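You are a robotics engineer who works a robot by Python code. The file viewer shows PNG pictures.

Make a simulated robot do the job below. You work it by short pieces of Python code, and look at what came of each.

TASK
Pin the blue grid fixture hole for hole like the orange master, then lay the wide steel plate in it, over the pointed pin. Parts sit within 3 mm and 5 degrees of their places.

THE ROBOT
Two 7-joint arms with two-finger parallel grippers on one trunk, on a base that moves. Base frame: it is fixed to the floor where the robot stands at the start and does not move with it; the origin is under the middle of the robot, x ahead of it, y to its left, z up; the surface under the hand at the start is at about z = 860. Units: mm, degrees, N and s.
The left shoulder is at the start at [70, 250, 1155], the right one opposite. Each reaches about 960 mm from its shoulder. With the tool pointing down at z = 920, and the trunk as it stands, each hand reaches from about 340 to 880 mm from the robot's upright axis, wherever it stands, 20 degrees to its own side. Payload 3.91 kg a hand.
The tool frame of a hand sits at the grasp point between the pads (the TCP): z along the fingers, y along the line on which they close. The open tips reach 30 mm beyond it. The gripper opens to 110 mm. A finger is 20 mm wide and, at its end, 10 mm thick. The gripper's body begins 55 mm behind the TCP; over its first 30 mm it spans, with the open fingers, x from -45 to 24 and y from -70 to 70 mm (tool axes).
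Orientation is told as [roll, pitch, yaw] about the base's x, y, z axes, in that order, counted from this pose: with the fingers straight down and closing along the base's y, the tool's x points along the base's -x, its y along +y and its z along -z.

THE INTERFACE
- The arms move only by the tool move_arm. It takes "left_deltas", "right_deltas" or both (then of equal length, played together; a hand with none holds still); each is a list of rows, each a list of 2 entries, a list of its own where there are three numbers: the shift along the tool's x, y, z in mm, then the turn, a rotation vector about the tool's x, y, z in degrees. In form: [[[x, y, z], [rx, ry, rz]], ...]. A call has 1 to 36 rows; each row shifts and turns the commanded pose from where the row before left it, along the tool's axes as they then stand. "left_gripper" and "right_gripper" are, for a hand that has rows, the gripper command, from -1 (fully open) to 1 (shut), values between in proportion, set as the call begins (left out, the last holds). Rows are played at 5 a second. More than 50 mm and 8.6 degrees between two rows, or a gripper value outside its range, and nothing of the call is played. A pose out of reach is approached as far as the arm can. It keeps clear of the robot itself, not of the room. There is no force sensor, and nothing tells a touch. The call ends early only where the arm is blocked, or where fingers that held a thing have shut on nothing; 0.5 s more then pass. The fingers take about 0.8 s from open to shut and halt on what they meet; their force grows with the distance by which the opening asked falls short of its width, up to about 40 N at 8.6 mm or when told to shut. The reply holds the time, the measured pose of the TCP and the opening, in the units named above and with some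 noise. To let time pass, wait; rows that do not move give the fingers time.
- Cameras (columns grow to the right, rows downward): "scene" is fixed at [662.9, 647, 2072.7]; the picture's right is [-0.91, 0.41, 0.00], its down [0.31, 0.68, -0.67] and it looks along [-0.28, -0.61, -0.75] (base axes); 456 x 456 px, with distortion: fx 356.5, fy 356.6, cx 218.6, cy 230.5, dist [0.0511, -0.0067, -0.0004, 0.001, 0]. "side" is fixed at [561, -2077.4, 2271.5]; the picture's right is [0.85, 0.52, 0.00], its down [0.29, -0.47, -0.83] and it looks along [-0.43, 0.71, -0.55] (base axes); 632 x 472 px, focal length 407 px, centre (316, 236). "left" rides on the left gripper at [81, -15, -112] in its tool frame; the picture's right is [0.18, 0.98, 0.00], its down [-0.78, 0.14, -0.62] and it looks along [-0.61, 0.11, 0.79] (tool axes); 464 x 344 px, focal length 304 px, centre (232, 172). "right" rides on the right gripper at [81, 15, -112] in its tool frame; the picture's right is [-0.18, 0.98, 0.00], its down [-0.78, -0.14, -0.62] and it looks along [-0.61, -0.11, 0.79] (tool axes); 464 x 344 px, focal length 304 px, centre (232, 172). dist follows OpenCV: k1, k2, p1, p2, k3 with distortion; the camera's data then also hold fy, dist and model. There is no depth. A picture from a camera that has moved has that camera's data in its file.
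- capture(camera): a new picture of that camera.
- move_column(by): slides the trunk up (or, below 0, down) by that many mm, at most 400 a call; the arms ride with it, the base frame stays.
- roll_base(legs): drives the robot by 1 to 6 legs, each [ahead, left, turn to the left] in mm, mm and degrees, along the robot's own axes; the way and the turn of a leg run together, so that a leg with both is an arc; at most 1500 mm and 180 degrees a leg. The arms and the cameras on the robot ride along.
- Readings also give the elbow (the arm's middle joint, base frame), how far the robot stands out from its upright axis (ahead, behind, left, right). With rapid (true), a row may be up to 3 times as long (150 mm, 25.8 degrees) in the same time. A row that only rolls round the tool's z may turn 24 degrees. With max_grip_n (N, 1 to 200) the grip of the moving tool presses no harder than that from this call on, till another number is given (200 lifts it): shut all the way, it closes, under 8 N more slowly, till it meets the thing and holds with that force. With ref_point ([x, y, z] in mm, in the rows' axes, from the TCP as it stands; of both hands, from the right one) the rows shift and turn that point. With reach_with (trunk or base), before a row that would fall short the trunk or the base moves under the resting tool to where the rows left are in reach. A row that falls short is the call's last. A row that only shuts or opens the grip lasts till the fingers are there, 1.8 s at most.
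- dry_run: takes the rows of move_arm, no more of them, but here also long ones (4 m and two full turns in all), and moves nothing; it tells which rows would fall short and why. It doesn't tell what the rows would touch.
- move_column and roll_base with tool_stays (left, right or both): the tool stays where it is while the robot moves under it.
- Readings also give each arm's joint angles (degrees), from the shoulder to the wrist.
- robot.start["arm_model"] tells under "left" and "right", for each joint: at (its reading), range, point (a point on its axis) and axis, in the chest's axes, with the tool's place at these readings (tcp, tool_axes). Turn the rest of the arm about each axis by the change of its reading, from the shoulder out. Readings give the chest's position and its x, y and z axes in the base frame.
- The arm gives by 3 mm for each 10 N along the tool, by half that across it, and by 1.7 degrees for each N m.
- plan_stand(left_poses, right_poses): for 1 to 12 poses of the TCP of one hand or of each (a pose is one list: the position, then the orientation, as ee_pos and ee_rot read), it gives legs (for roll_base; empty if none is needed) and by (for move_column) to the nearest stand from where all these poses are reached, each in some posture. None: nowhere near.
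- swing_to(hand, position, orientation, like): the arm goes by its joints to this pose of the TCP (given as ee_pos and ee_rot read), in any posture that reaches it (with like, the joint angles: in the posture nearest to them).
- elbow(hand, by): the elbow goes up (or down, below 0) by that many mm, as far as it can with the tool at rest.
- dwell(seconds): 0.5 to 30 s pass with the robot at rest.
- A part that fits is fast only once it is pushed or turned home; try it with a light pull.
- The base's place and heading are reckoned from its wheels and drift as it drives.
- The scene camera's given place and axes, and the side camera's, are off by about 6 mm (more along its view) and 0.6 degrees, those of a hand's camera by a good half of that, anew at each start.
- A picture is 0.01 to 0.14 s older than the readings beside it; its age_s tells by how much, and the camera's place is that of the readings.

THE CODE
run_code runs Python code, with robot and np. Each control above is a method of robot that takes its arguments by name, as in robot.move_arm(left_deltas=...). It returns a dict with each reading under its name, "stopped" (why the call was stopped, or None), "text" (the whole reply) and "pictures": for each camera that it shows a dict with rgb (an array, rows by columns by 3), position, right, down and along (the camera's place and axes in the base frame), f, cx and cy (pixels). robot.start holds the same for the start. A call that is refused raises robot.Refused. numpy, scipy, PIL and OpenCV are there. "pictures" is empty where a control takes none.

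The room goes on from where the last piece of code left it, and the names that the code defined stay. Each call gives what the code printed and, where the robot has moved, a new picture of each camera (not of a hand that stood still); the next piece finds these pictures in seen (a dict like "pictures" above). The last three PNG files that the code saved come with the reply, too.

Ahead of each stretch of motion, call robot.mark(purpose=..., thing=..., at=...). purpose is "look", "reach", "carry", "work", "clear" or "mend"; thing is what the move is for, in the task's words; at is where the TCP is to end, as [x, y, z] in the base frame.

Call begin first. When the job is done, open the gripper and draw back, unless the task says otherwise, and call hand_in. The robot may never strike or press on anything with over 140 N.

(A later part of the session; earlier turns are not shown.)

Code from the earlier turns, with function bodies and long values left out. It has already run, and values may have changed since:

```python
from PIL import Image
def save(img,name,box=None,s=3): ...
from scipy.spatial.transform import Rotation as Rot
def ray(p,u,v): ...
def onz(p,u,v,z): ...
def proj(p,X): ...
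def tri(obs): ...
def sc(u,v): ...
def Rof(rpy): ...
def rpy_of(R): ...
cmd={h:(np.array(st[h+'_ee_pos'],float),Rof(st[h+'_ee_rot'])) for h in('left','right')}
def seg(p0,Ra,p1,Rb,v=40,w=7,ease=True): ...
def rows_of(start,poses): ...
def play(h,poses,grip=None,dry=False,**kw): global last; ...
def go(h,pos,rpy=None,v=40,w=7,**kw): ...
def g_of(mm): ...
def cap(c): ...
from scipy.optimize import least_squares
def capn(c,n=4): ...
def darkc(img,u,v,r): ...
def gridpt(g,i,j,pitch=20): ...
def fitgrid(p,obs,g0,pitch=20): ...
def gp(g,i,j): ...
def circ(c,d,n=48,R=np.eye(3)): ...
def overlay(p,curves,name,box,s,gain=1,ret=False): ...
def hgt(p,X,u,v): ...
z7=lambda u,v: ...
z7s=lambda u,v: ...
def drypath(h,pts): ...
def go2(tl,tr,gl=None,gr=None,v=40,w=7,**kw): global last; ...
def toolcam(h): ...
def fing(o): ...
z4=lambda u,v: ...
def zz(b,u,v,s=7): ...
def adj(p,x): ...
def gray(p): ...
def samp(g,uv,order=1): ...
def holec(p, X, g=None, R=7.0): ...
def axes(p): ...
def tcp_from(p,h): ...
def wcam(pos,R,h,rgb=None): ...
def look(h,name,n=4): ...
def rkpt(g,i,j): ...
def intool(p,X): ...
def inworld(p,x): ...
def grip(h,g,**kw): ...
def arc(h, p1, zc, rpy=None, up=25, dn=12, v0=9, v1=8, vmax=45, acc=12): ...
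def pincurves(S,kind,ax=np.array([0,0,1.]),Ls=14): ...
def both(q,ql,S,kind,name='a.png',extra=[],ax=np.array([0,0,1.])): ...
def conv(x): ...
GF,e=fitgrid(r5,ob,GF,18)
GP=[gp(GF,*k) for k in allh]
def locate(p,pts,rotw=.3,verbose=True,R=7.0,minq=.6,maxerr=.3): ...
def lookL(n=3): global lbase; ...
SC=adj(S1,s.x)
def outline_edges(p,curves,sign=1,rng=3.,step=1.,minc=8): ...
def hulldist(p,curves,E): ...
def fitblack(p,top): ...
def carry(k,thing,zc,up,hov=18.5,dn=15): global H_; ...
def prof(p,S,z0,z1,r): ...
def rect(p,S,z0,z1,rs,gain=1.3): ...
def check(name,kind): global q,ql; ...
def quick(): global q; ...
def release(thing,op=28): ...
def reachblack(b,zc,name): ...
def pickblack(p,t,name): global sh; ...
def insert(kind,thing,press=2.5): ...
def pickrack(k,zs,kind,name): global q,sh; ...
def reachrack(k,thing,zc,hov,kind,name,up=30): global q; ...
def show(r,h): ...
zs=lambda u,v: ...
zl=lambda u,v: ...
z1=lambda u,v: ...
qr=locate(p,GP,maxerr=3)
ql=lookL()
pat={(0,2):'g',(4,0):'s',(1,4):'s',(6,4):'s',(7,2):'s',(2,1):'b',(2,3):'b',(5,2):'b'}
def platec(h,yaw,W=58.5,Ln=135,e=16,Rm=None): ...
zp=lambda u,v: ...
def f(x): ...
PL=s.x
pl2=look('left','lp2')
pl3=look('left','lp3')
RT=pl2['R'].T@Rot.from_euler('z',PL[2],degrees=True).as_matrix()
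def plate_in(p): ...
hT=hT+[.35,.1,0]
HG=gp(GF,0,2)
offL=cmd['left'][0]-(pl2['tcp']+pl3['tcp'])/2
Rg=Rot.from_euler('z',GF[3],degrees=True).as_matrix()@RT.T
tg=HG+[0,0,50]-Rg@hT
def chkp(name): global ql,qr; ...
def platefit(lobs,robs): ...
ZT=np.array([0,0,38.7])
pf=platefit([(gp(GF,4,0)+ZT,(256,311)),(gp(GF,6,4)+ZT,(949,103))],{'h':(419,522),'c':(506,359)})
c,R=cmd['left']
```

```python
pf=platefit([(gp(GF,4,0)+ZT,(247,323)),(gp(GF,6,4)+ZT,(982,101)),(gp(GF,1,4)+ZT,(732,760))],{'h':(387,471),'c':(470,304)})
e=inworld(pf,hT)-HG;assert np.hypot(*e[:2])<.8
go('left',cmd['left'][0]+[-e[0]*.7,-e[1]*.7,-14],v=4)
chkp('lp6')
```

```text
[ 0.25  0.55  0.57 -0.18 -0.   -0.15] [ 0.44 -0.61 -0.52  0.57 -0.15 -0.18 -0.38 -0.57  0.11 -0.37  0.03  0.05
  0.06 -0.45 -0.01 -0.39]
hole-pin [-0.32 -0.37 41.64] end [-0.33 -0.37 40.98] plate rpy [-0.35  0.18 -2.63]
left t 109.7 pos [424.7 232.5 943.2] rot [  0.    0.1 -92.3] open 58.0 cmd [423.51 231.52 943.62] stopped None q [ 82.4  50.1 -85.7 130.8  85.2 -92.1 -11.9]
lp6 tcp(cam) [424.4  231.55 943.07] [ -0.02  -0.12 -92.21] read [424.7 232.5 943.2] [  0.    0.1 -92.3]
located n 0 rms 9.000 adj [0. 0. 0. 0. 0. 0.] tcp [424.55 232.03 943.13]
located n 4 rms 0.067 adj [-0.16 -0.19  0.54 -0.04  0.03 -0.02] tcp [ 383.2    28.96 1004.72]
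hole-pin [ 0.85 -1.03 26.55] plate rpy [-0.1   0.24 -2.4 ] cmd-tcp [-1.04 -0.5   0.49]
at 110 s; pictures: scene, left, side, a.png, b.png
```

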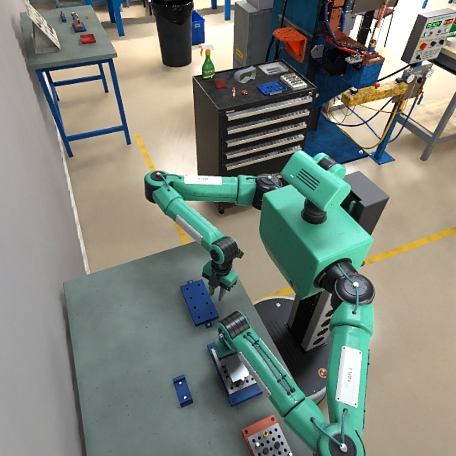

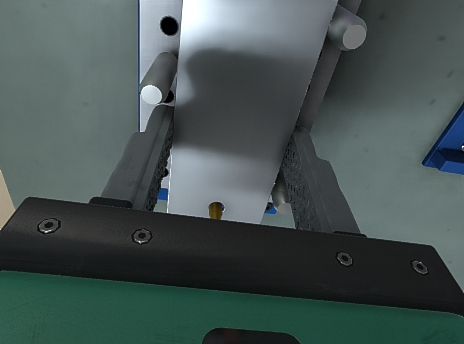

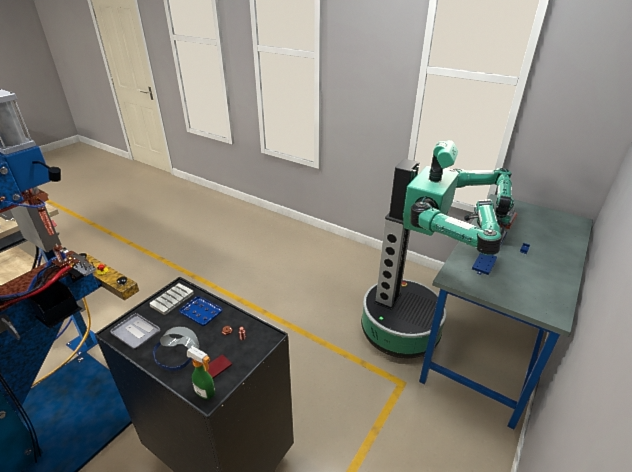

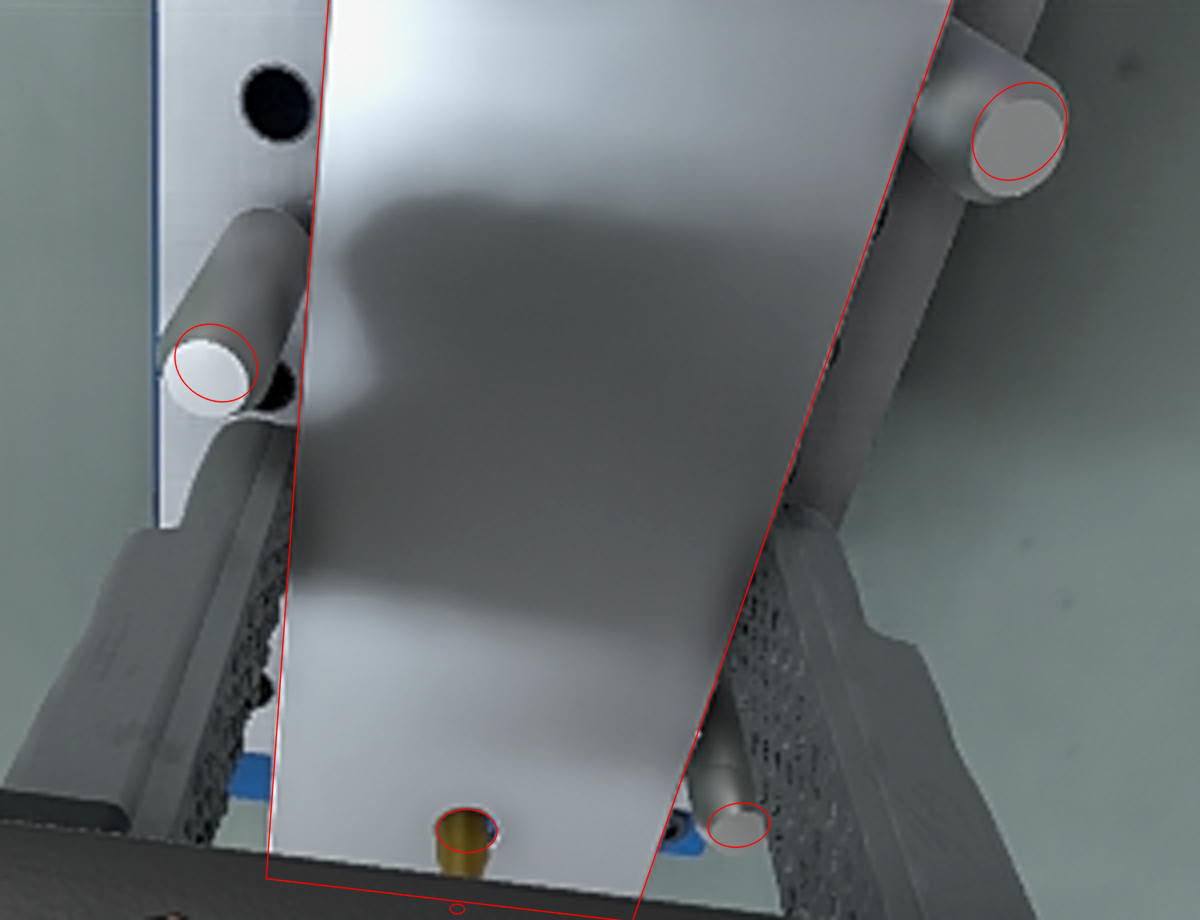

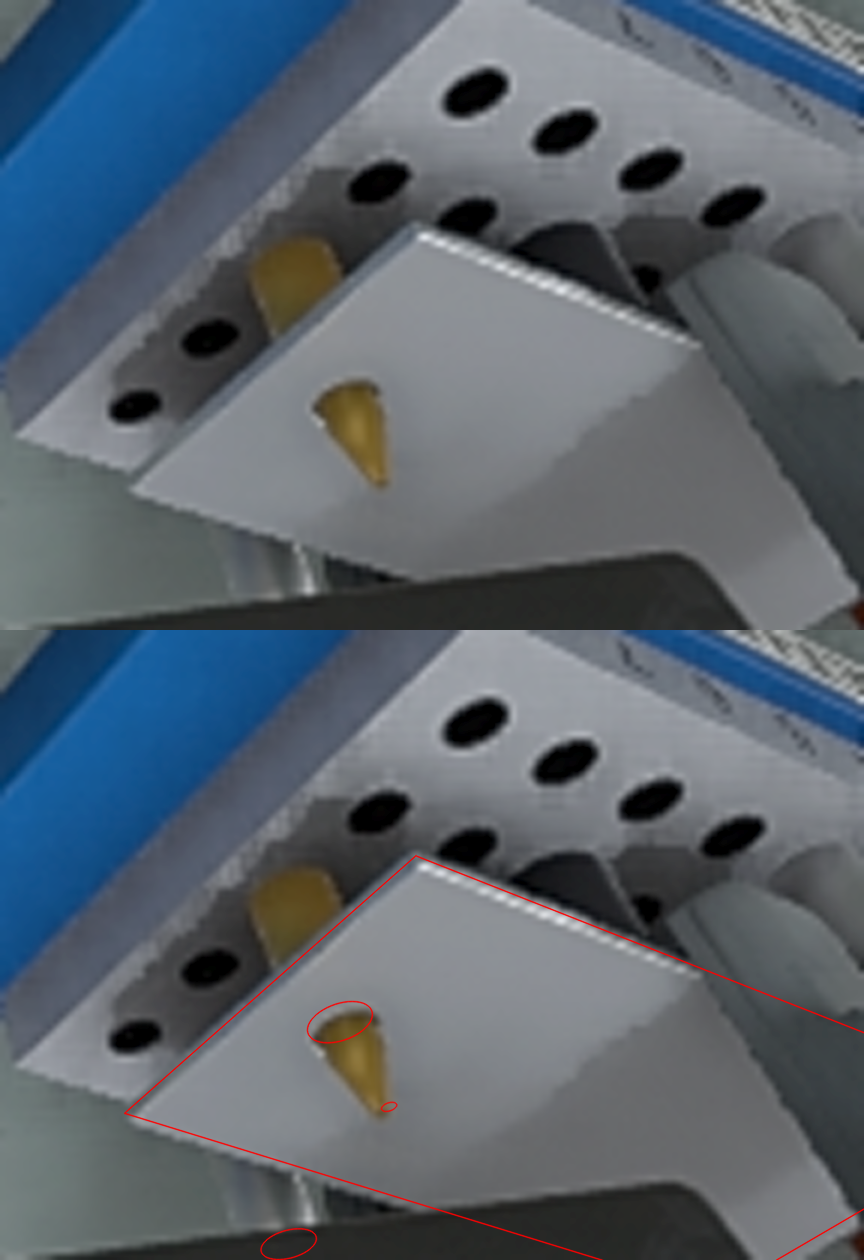

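```python
pf=platefit([(gp(GF,4,0)+ZT,(207,377)),(gp(GF,6,4)+ZT,(1017,147)),(gp(GF,5,0),(277,103))],{'h':(347,401),'c':(420,235)})
e=inworld(pf,hT)-HG
go('left',cmd['left'][0]+[-e[0]*.9,-e[1]*.7,-(e[2]-18.7)],v=3)
chkp('lp7')
```

```text
[ 0.49  1.24 -0.09 -0.27 -0.04  0.02] [ 0.6   0.04 -1.15  0.25  0.5  -0.43 -0.65 -0.72 -0.09 -0.63  0.05  0.12
 -0.01 -0.67 -0.1   0.05]
hole-pin [ 1.37  0.11 26.69] end [ 0.91  0.13 25.99] plate rpy [-0.37  0.19 -2.38]
left t 111.4 pos [421.6 232.7 936.3] rot [  0.    0.1 -92.3] open 58.0 cmd [422.27 231.44 935.63] stopped None q [ 81.7  50.1 -86.1 131.1  84.1 -91.7 -11.7]
lp7 tcp(cam) [422.62 231.62 935.8 ] [ -0.04  -0.08 -92.24] read [421.6 232.7 936.3] [  0.    0.1 -92.3]
located n 1 rms 0.000 adj [ 1.08  1.05 -0.42  0.   -0.    0.  ] tcp [423.19 233.21 935.63]
located n 2 rms 0.027 adj [ 0.22  0.73 -0.58 -0.01  0.    0.01] tcp [ 383.41   29.69 1004.13]
hole-pin [-0.53  0.17 19.03] plate rpy [-0.08  0.25 -2.42] cmd-tcp [-0.92 -1.77  0.01]
at 111 s; pictures: scene, left, side, a.png, b.png
```

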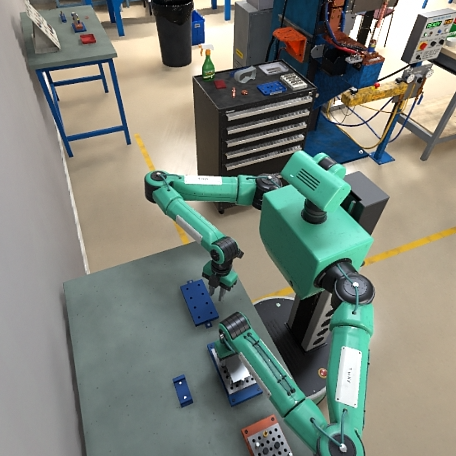

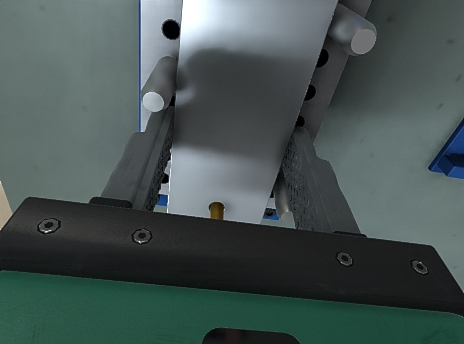

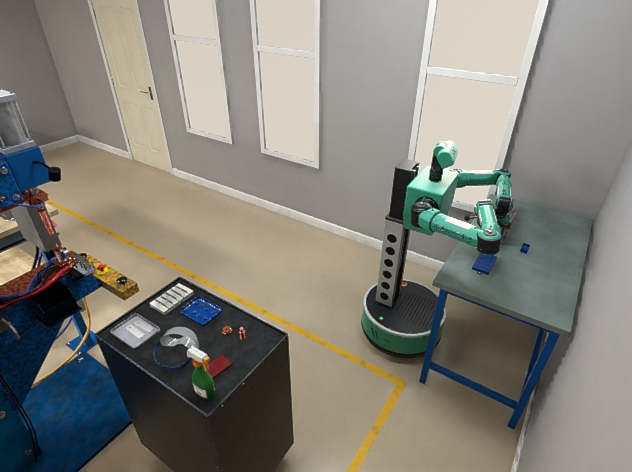

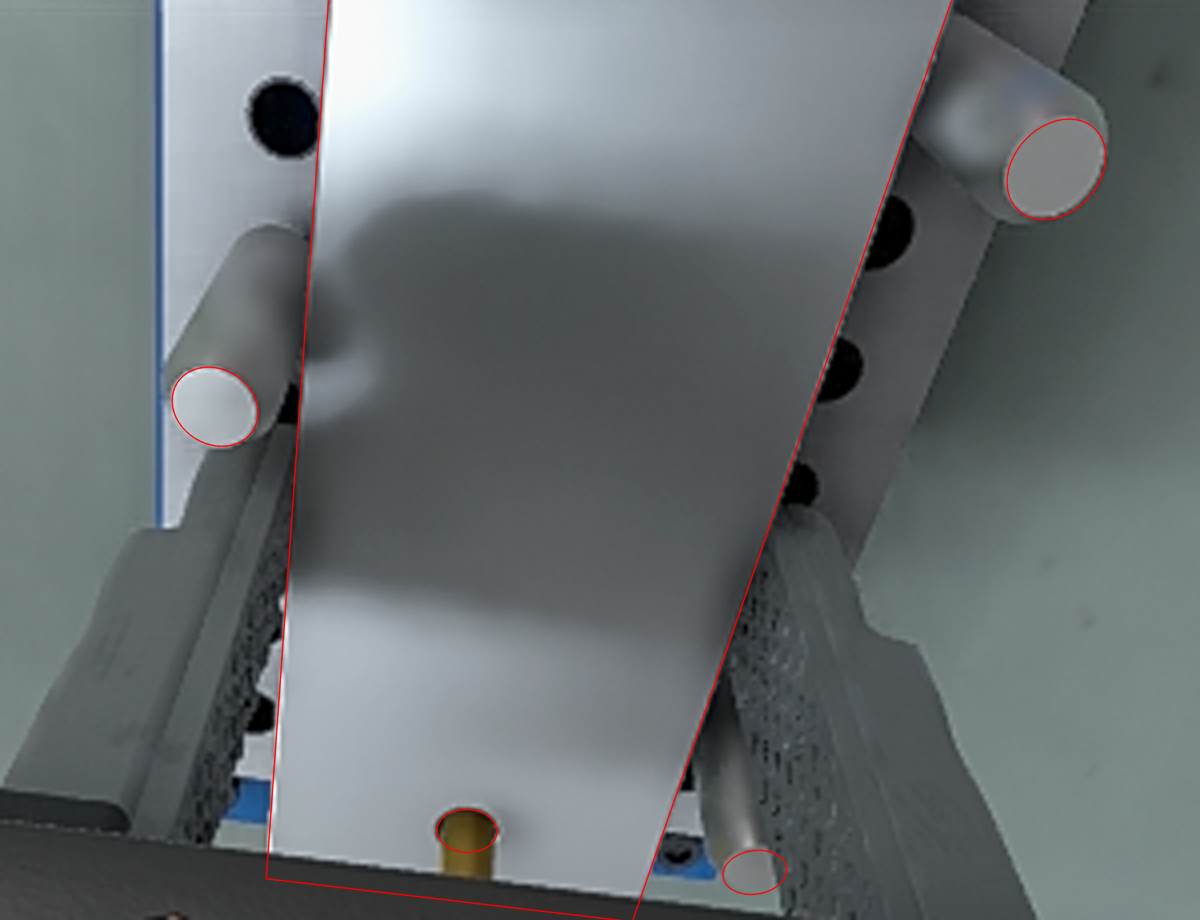

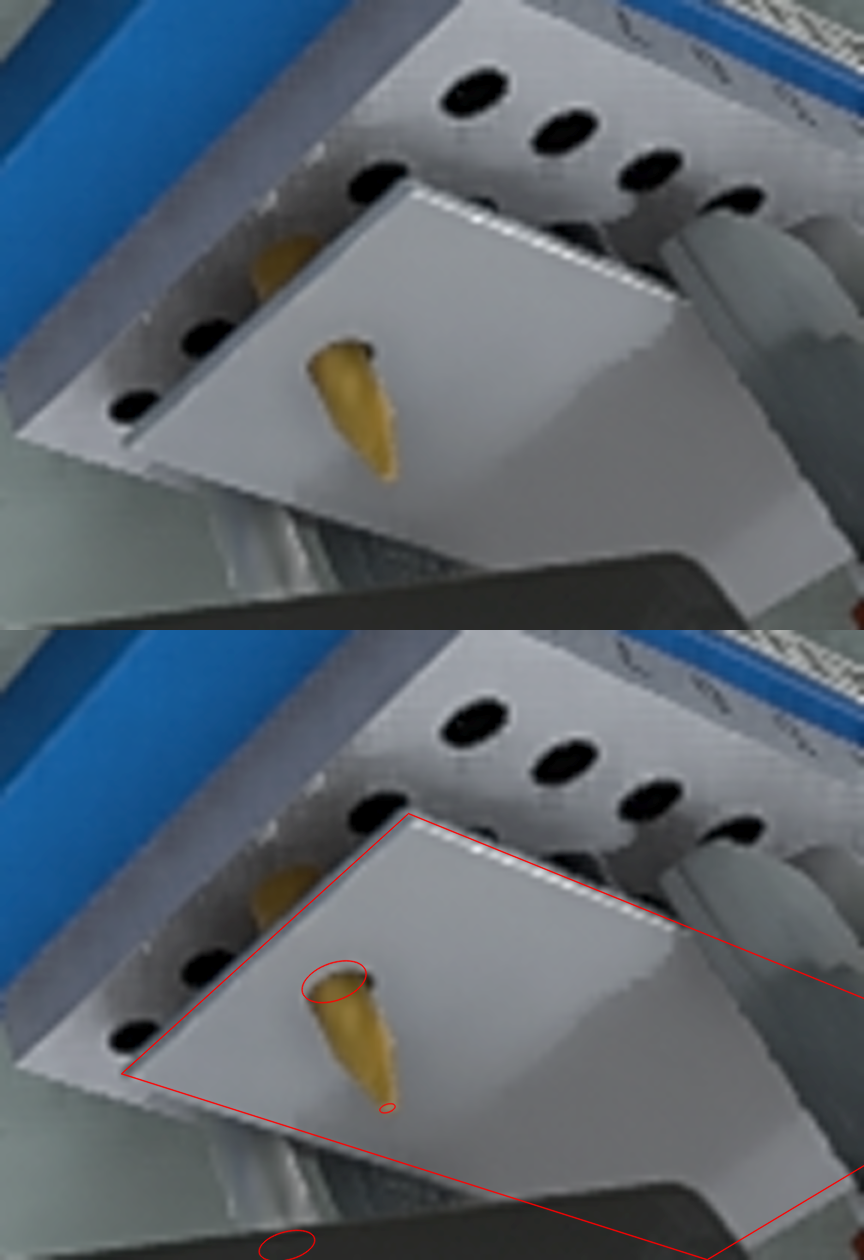

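```python
before=qr['rgb'].copy()
robot.mark(purpose="clear",thing="wide steel plate",at=[427,300,1050])
grip('left',g_of(84))
c,R=cmd['left']
play('left',[(c+np.array(d),R) for d in([0,0,8],[0,0,24],[0,0,48],[.5,10,74],[2,32,97],[3,55,110],[4,68,114])])
ql=locate(look('left','lf'),GP,maxerr=1,rotw=1);qr=dict(qr,rgb=capn('right')['rgb'])
ideal=platec(HG+[0,0,19.5],GF[3],*PL[3:])+[circ(HG+[0,0,43],2)]+[circ(gp(GF,*k)+ZT,8.4) for k in pat if pat[k]=='s']
Image.fromarray(np.hstack([overlay(ql,c,'',(150,0,310,215),4,1.2,True) for c in([],ideal)])).save('a.png')
Image.fromarray(np.vstack([overlay(p_,c,'',(320,95,464,200),6,1.3,True) for p_,c in((dict(qr,rgb=before),[]),(qr,[]))])).save('b.png')
sf=dict(SC,rgb=capn('scene')['rgb']);overlay(sf,[],'c.png',(160,320,300,456),7)
```

```text
left t 111.9 pos [421.9 232.3 935.1] rot [  0.1   0.3 -92.5] open 84.4 cmd [422.27 231.44 935.63] stopped None q [ 81.6  50.  -86.2 131.1  83.9 -91.8 -11.5]
left t 113.8 pos [ 426.   301.6 1048.5] rot [  0.1   0.2 -92.5] open 84.4 cmd [ 426.27  299.44 1049.63] stopped None q [  92.5   60.1  -77.1  130.1  100.4 -100.8  -21.3]
lf tcp(cam) [ 426.91  299.92 1049.33] [  0.09   0.14 -92.3 ] read [ 426.   301.6 1048.5] [  0.1   0.2 -92.5]
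located n 6 rms 0.047 adj [ 0.54  1.14  0.99 -0.01  0.    0.01] tcp [ 427.01  301.88 1049.93]
at 114 s; pictures: scene, left, side, a.png, b.png, c.png
```

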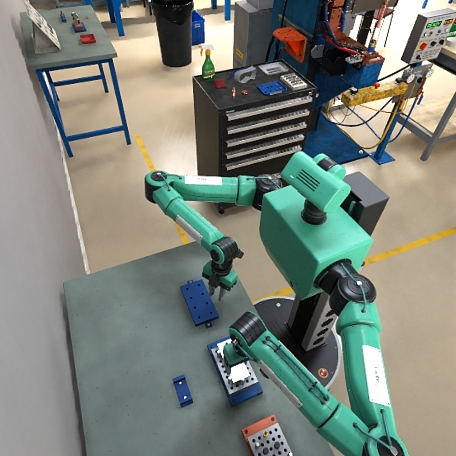

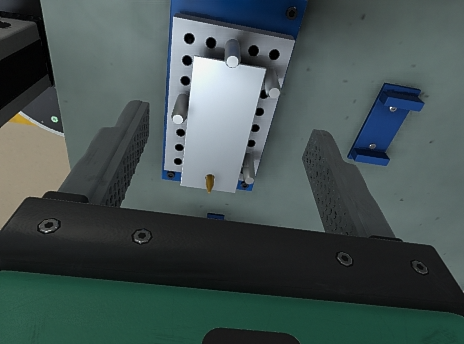

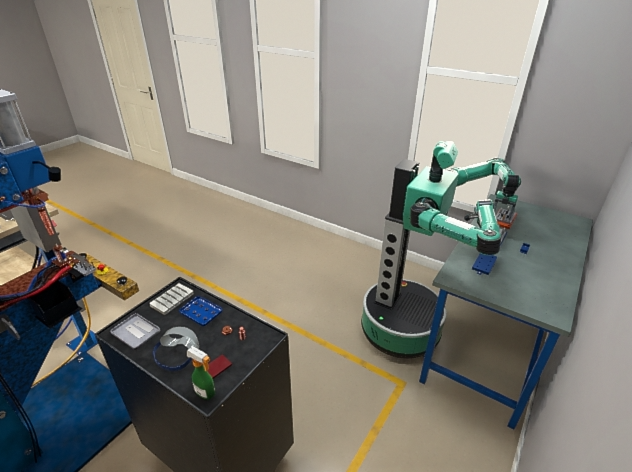

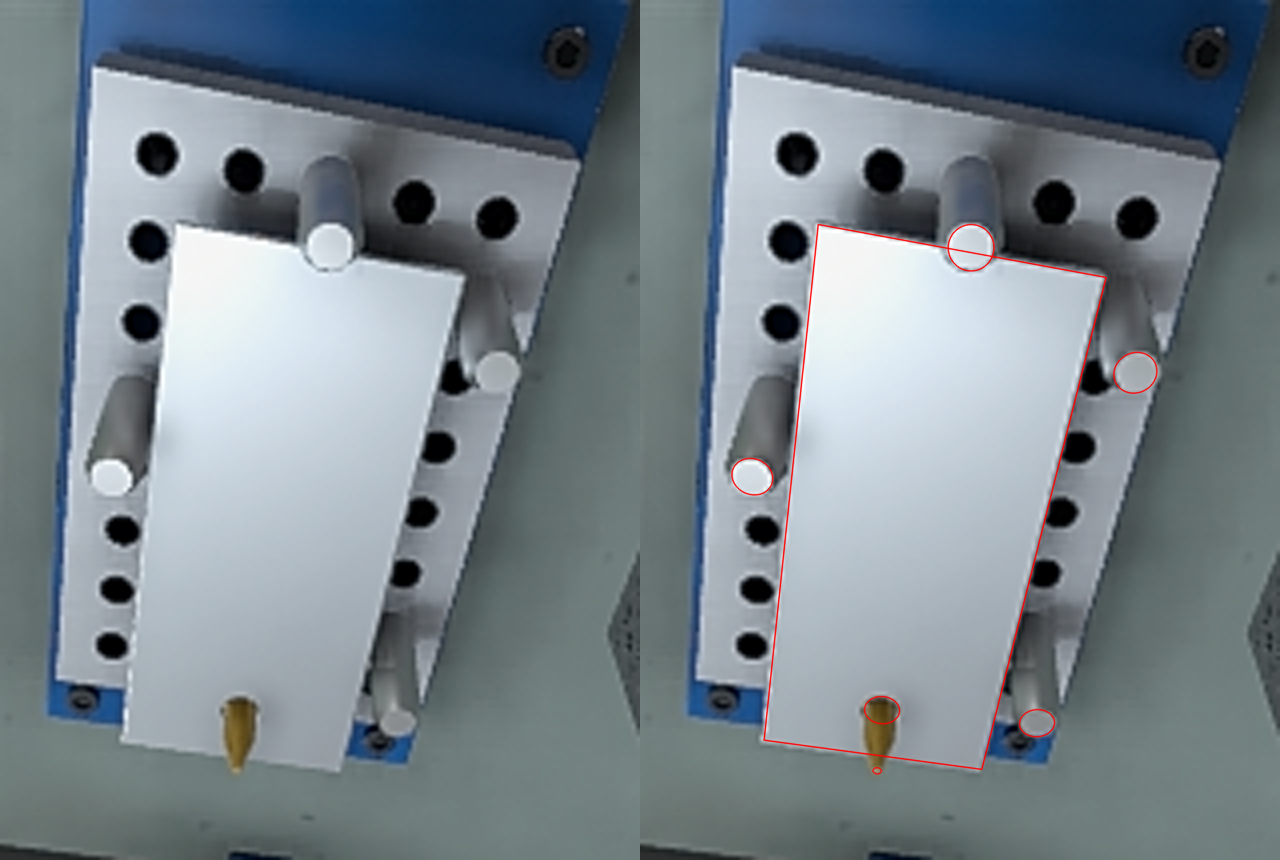

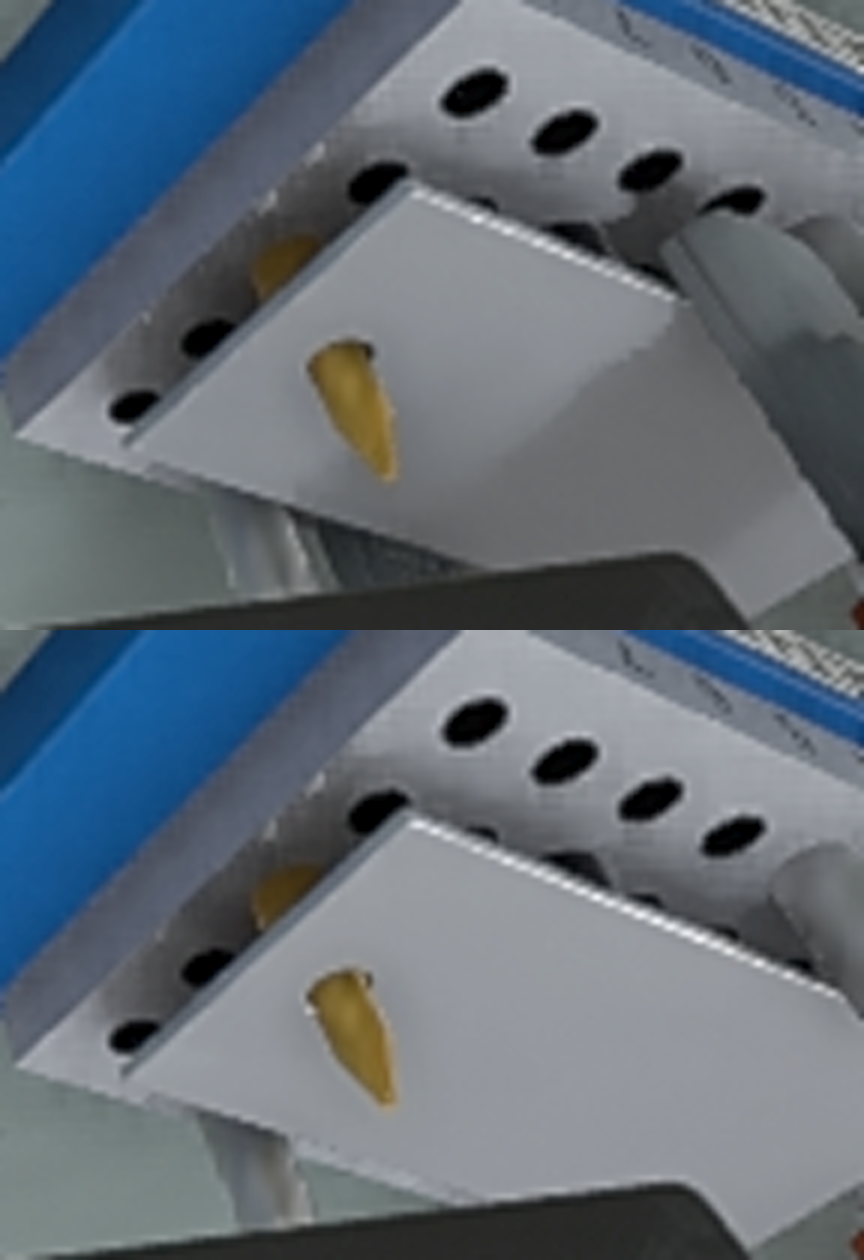

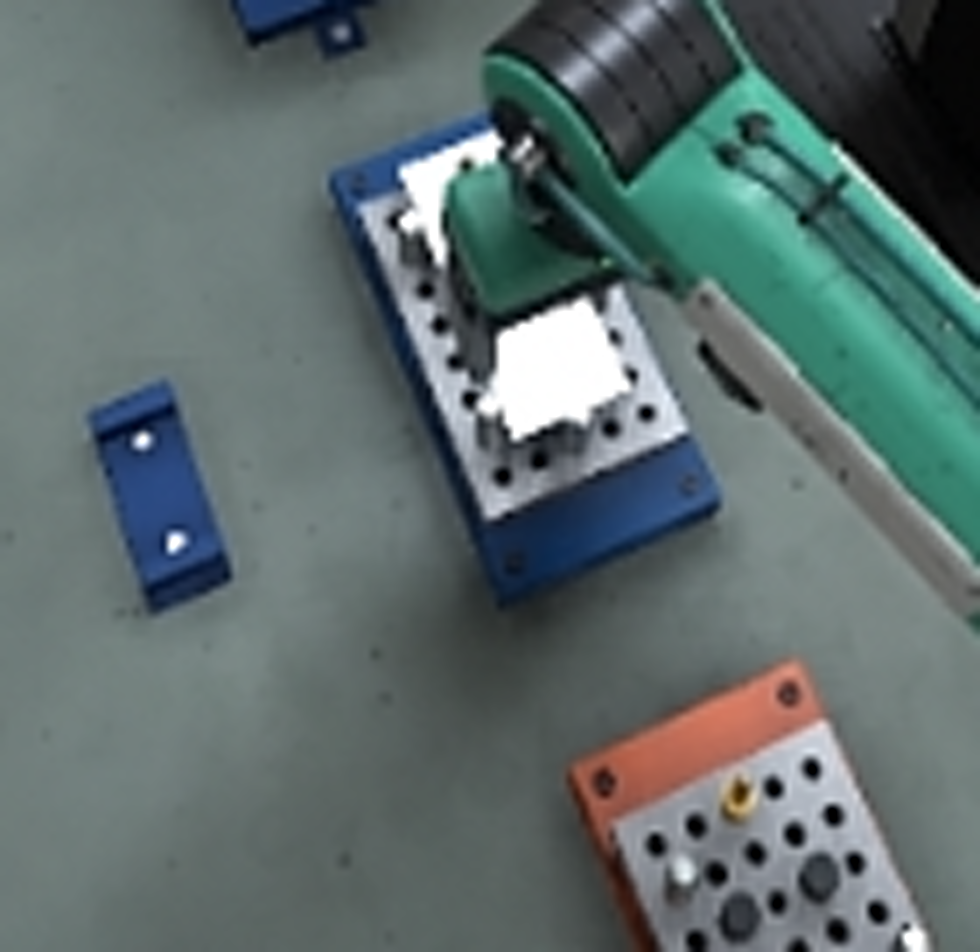

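Request:
hand_in()

```text
Handed in.
```

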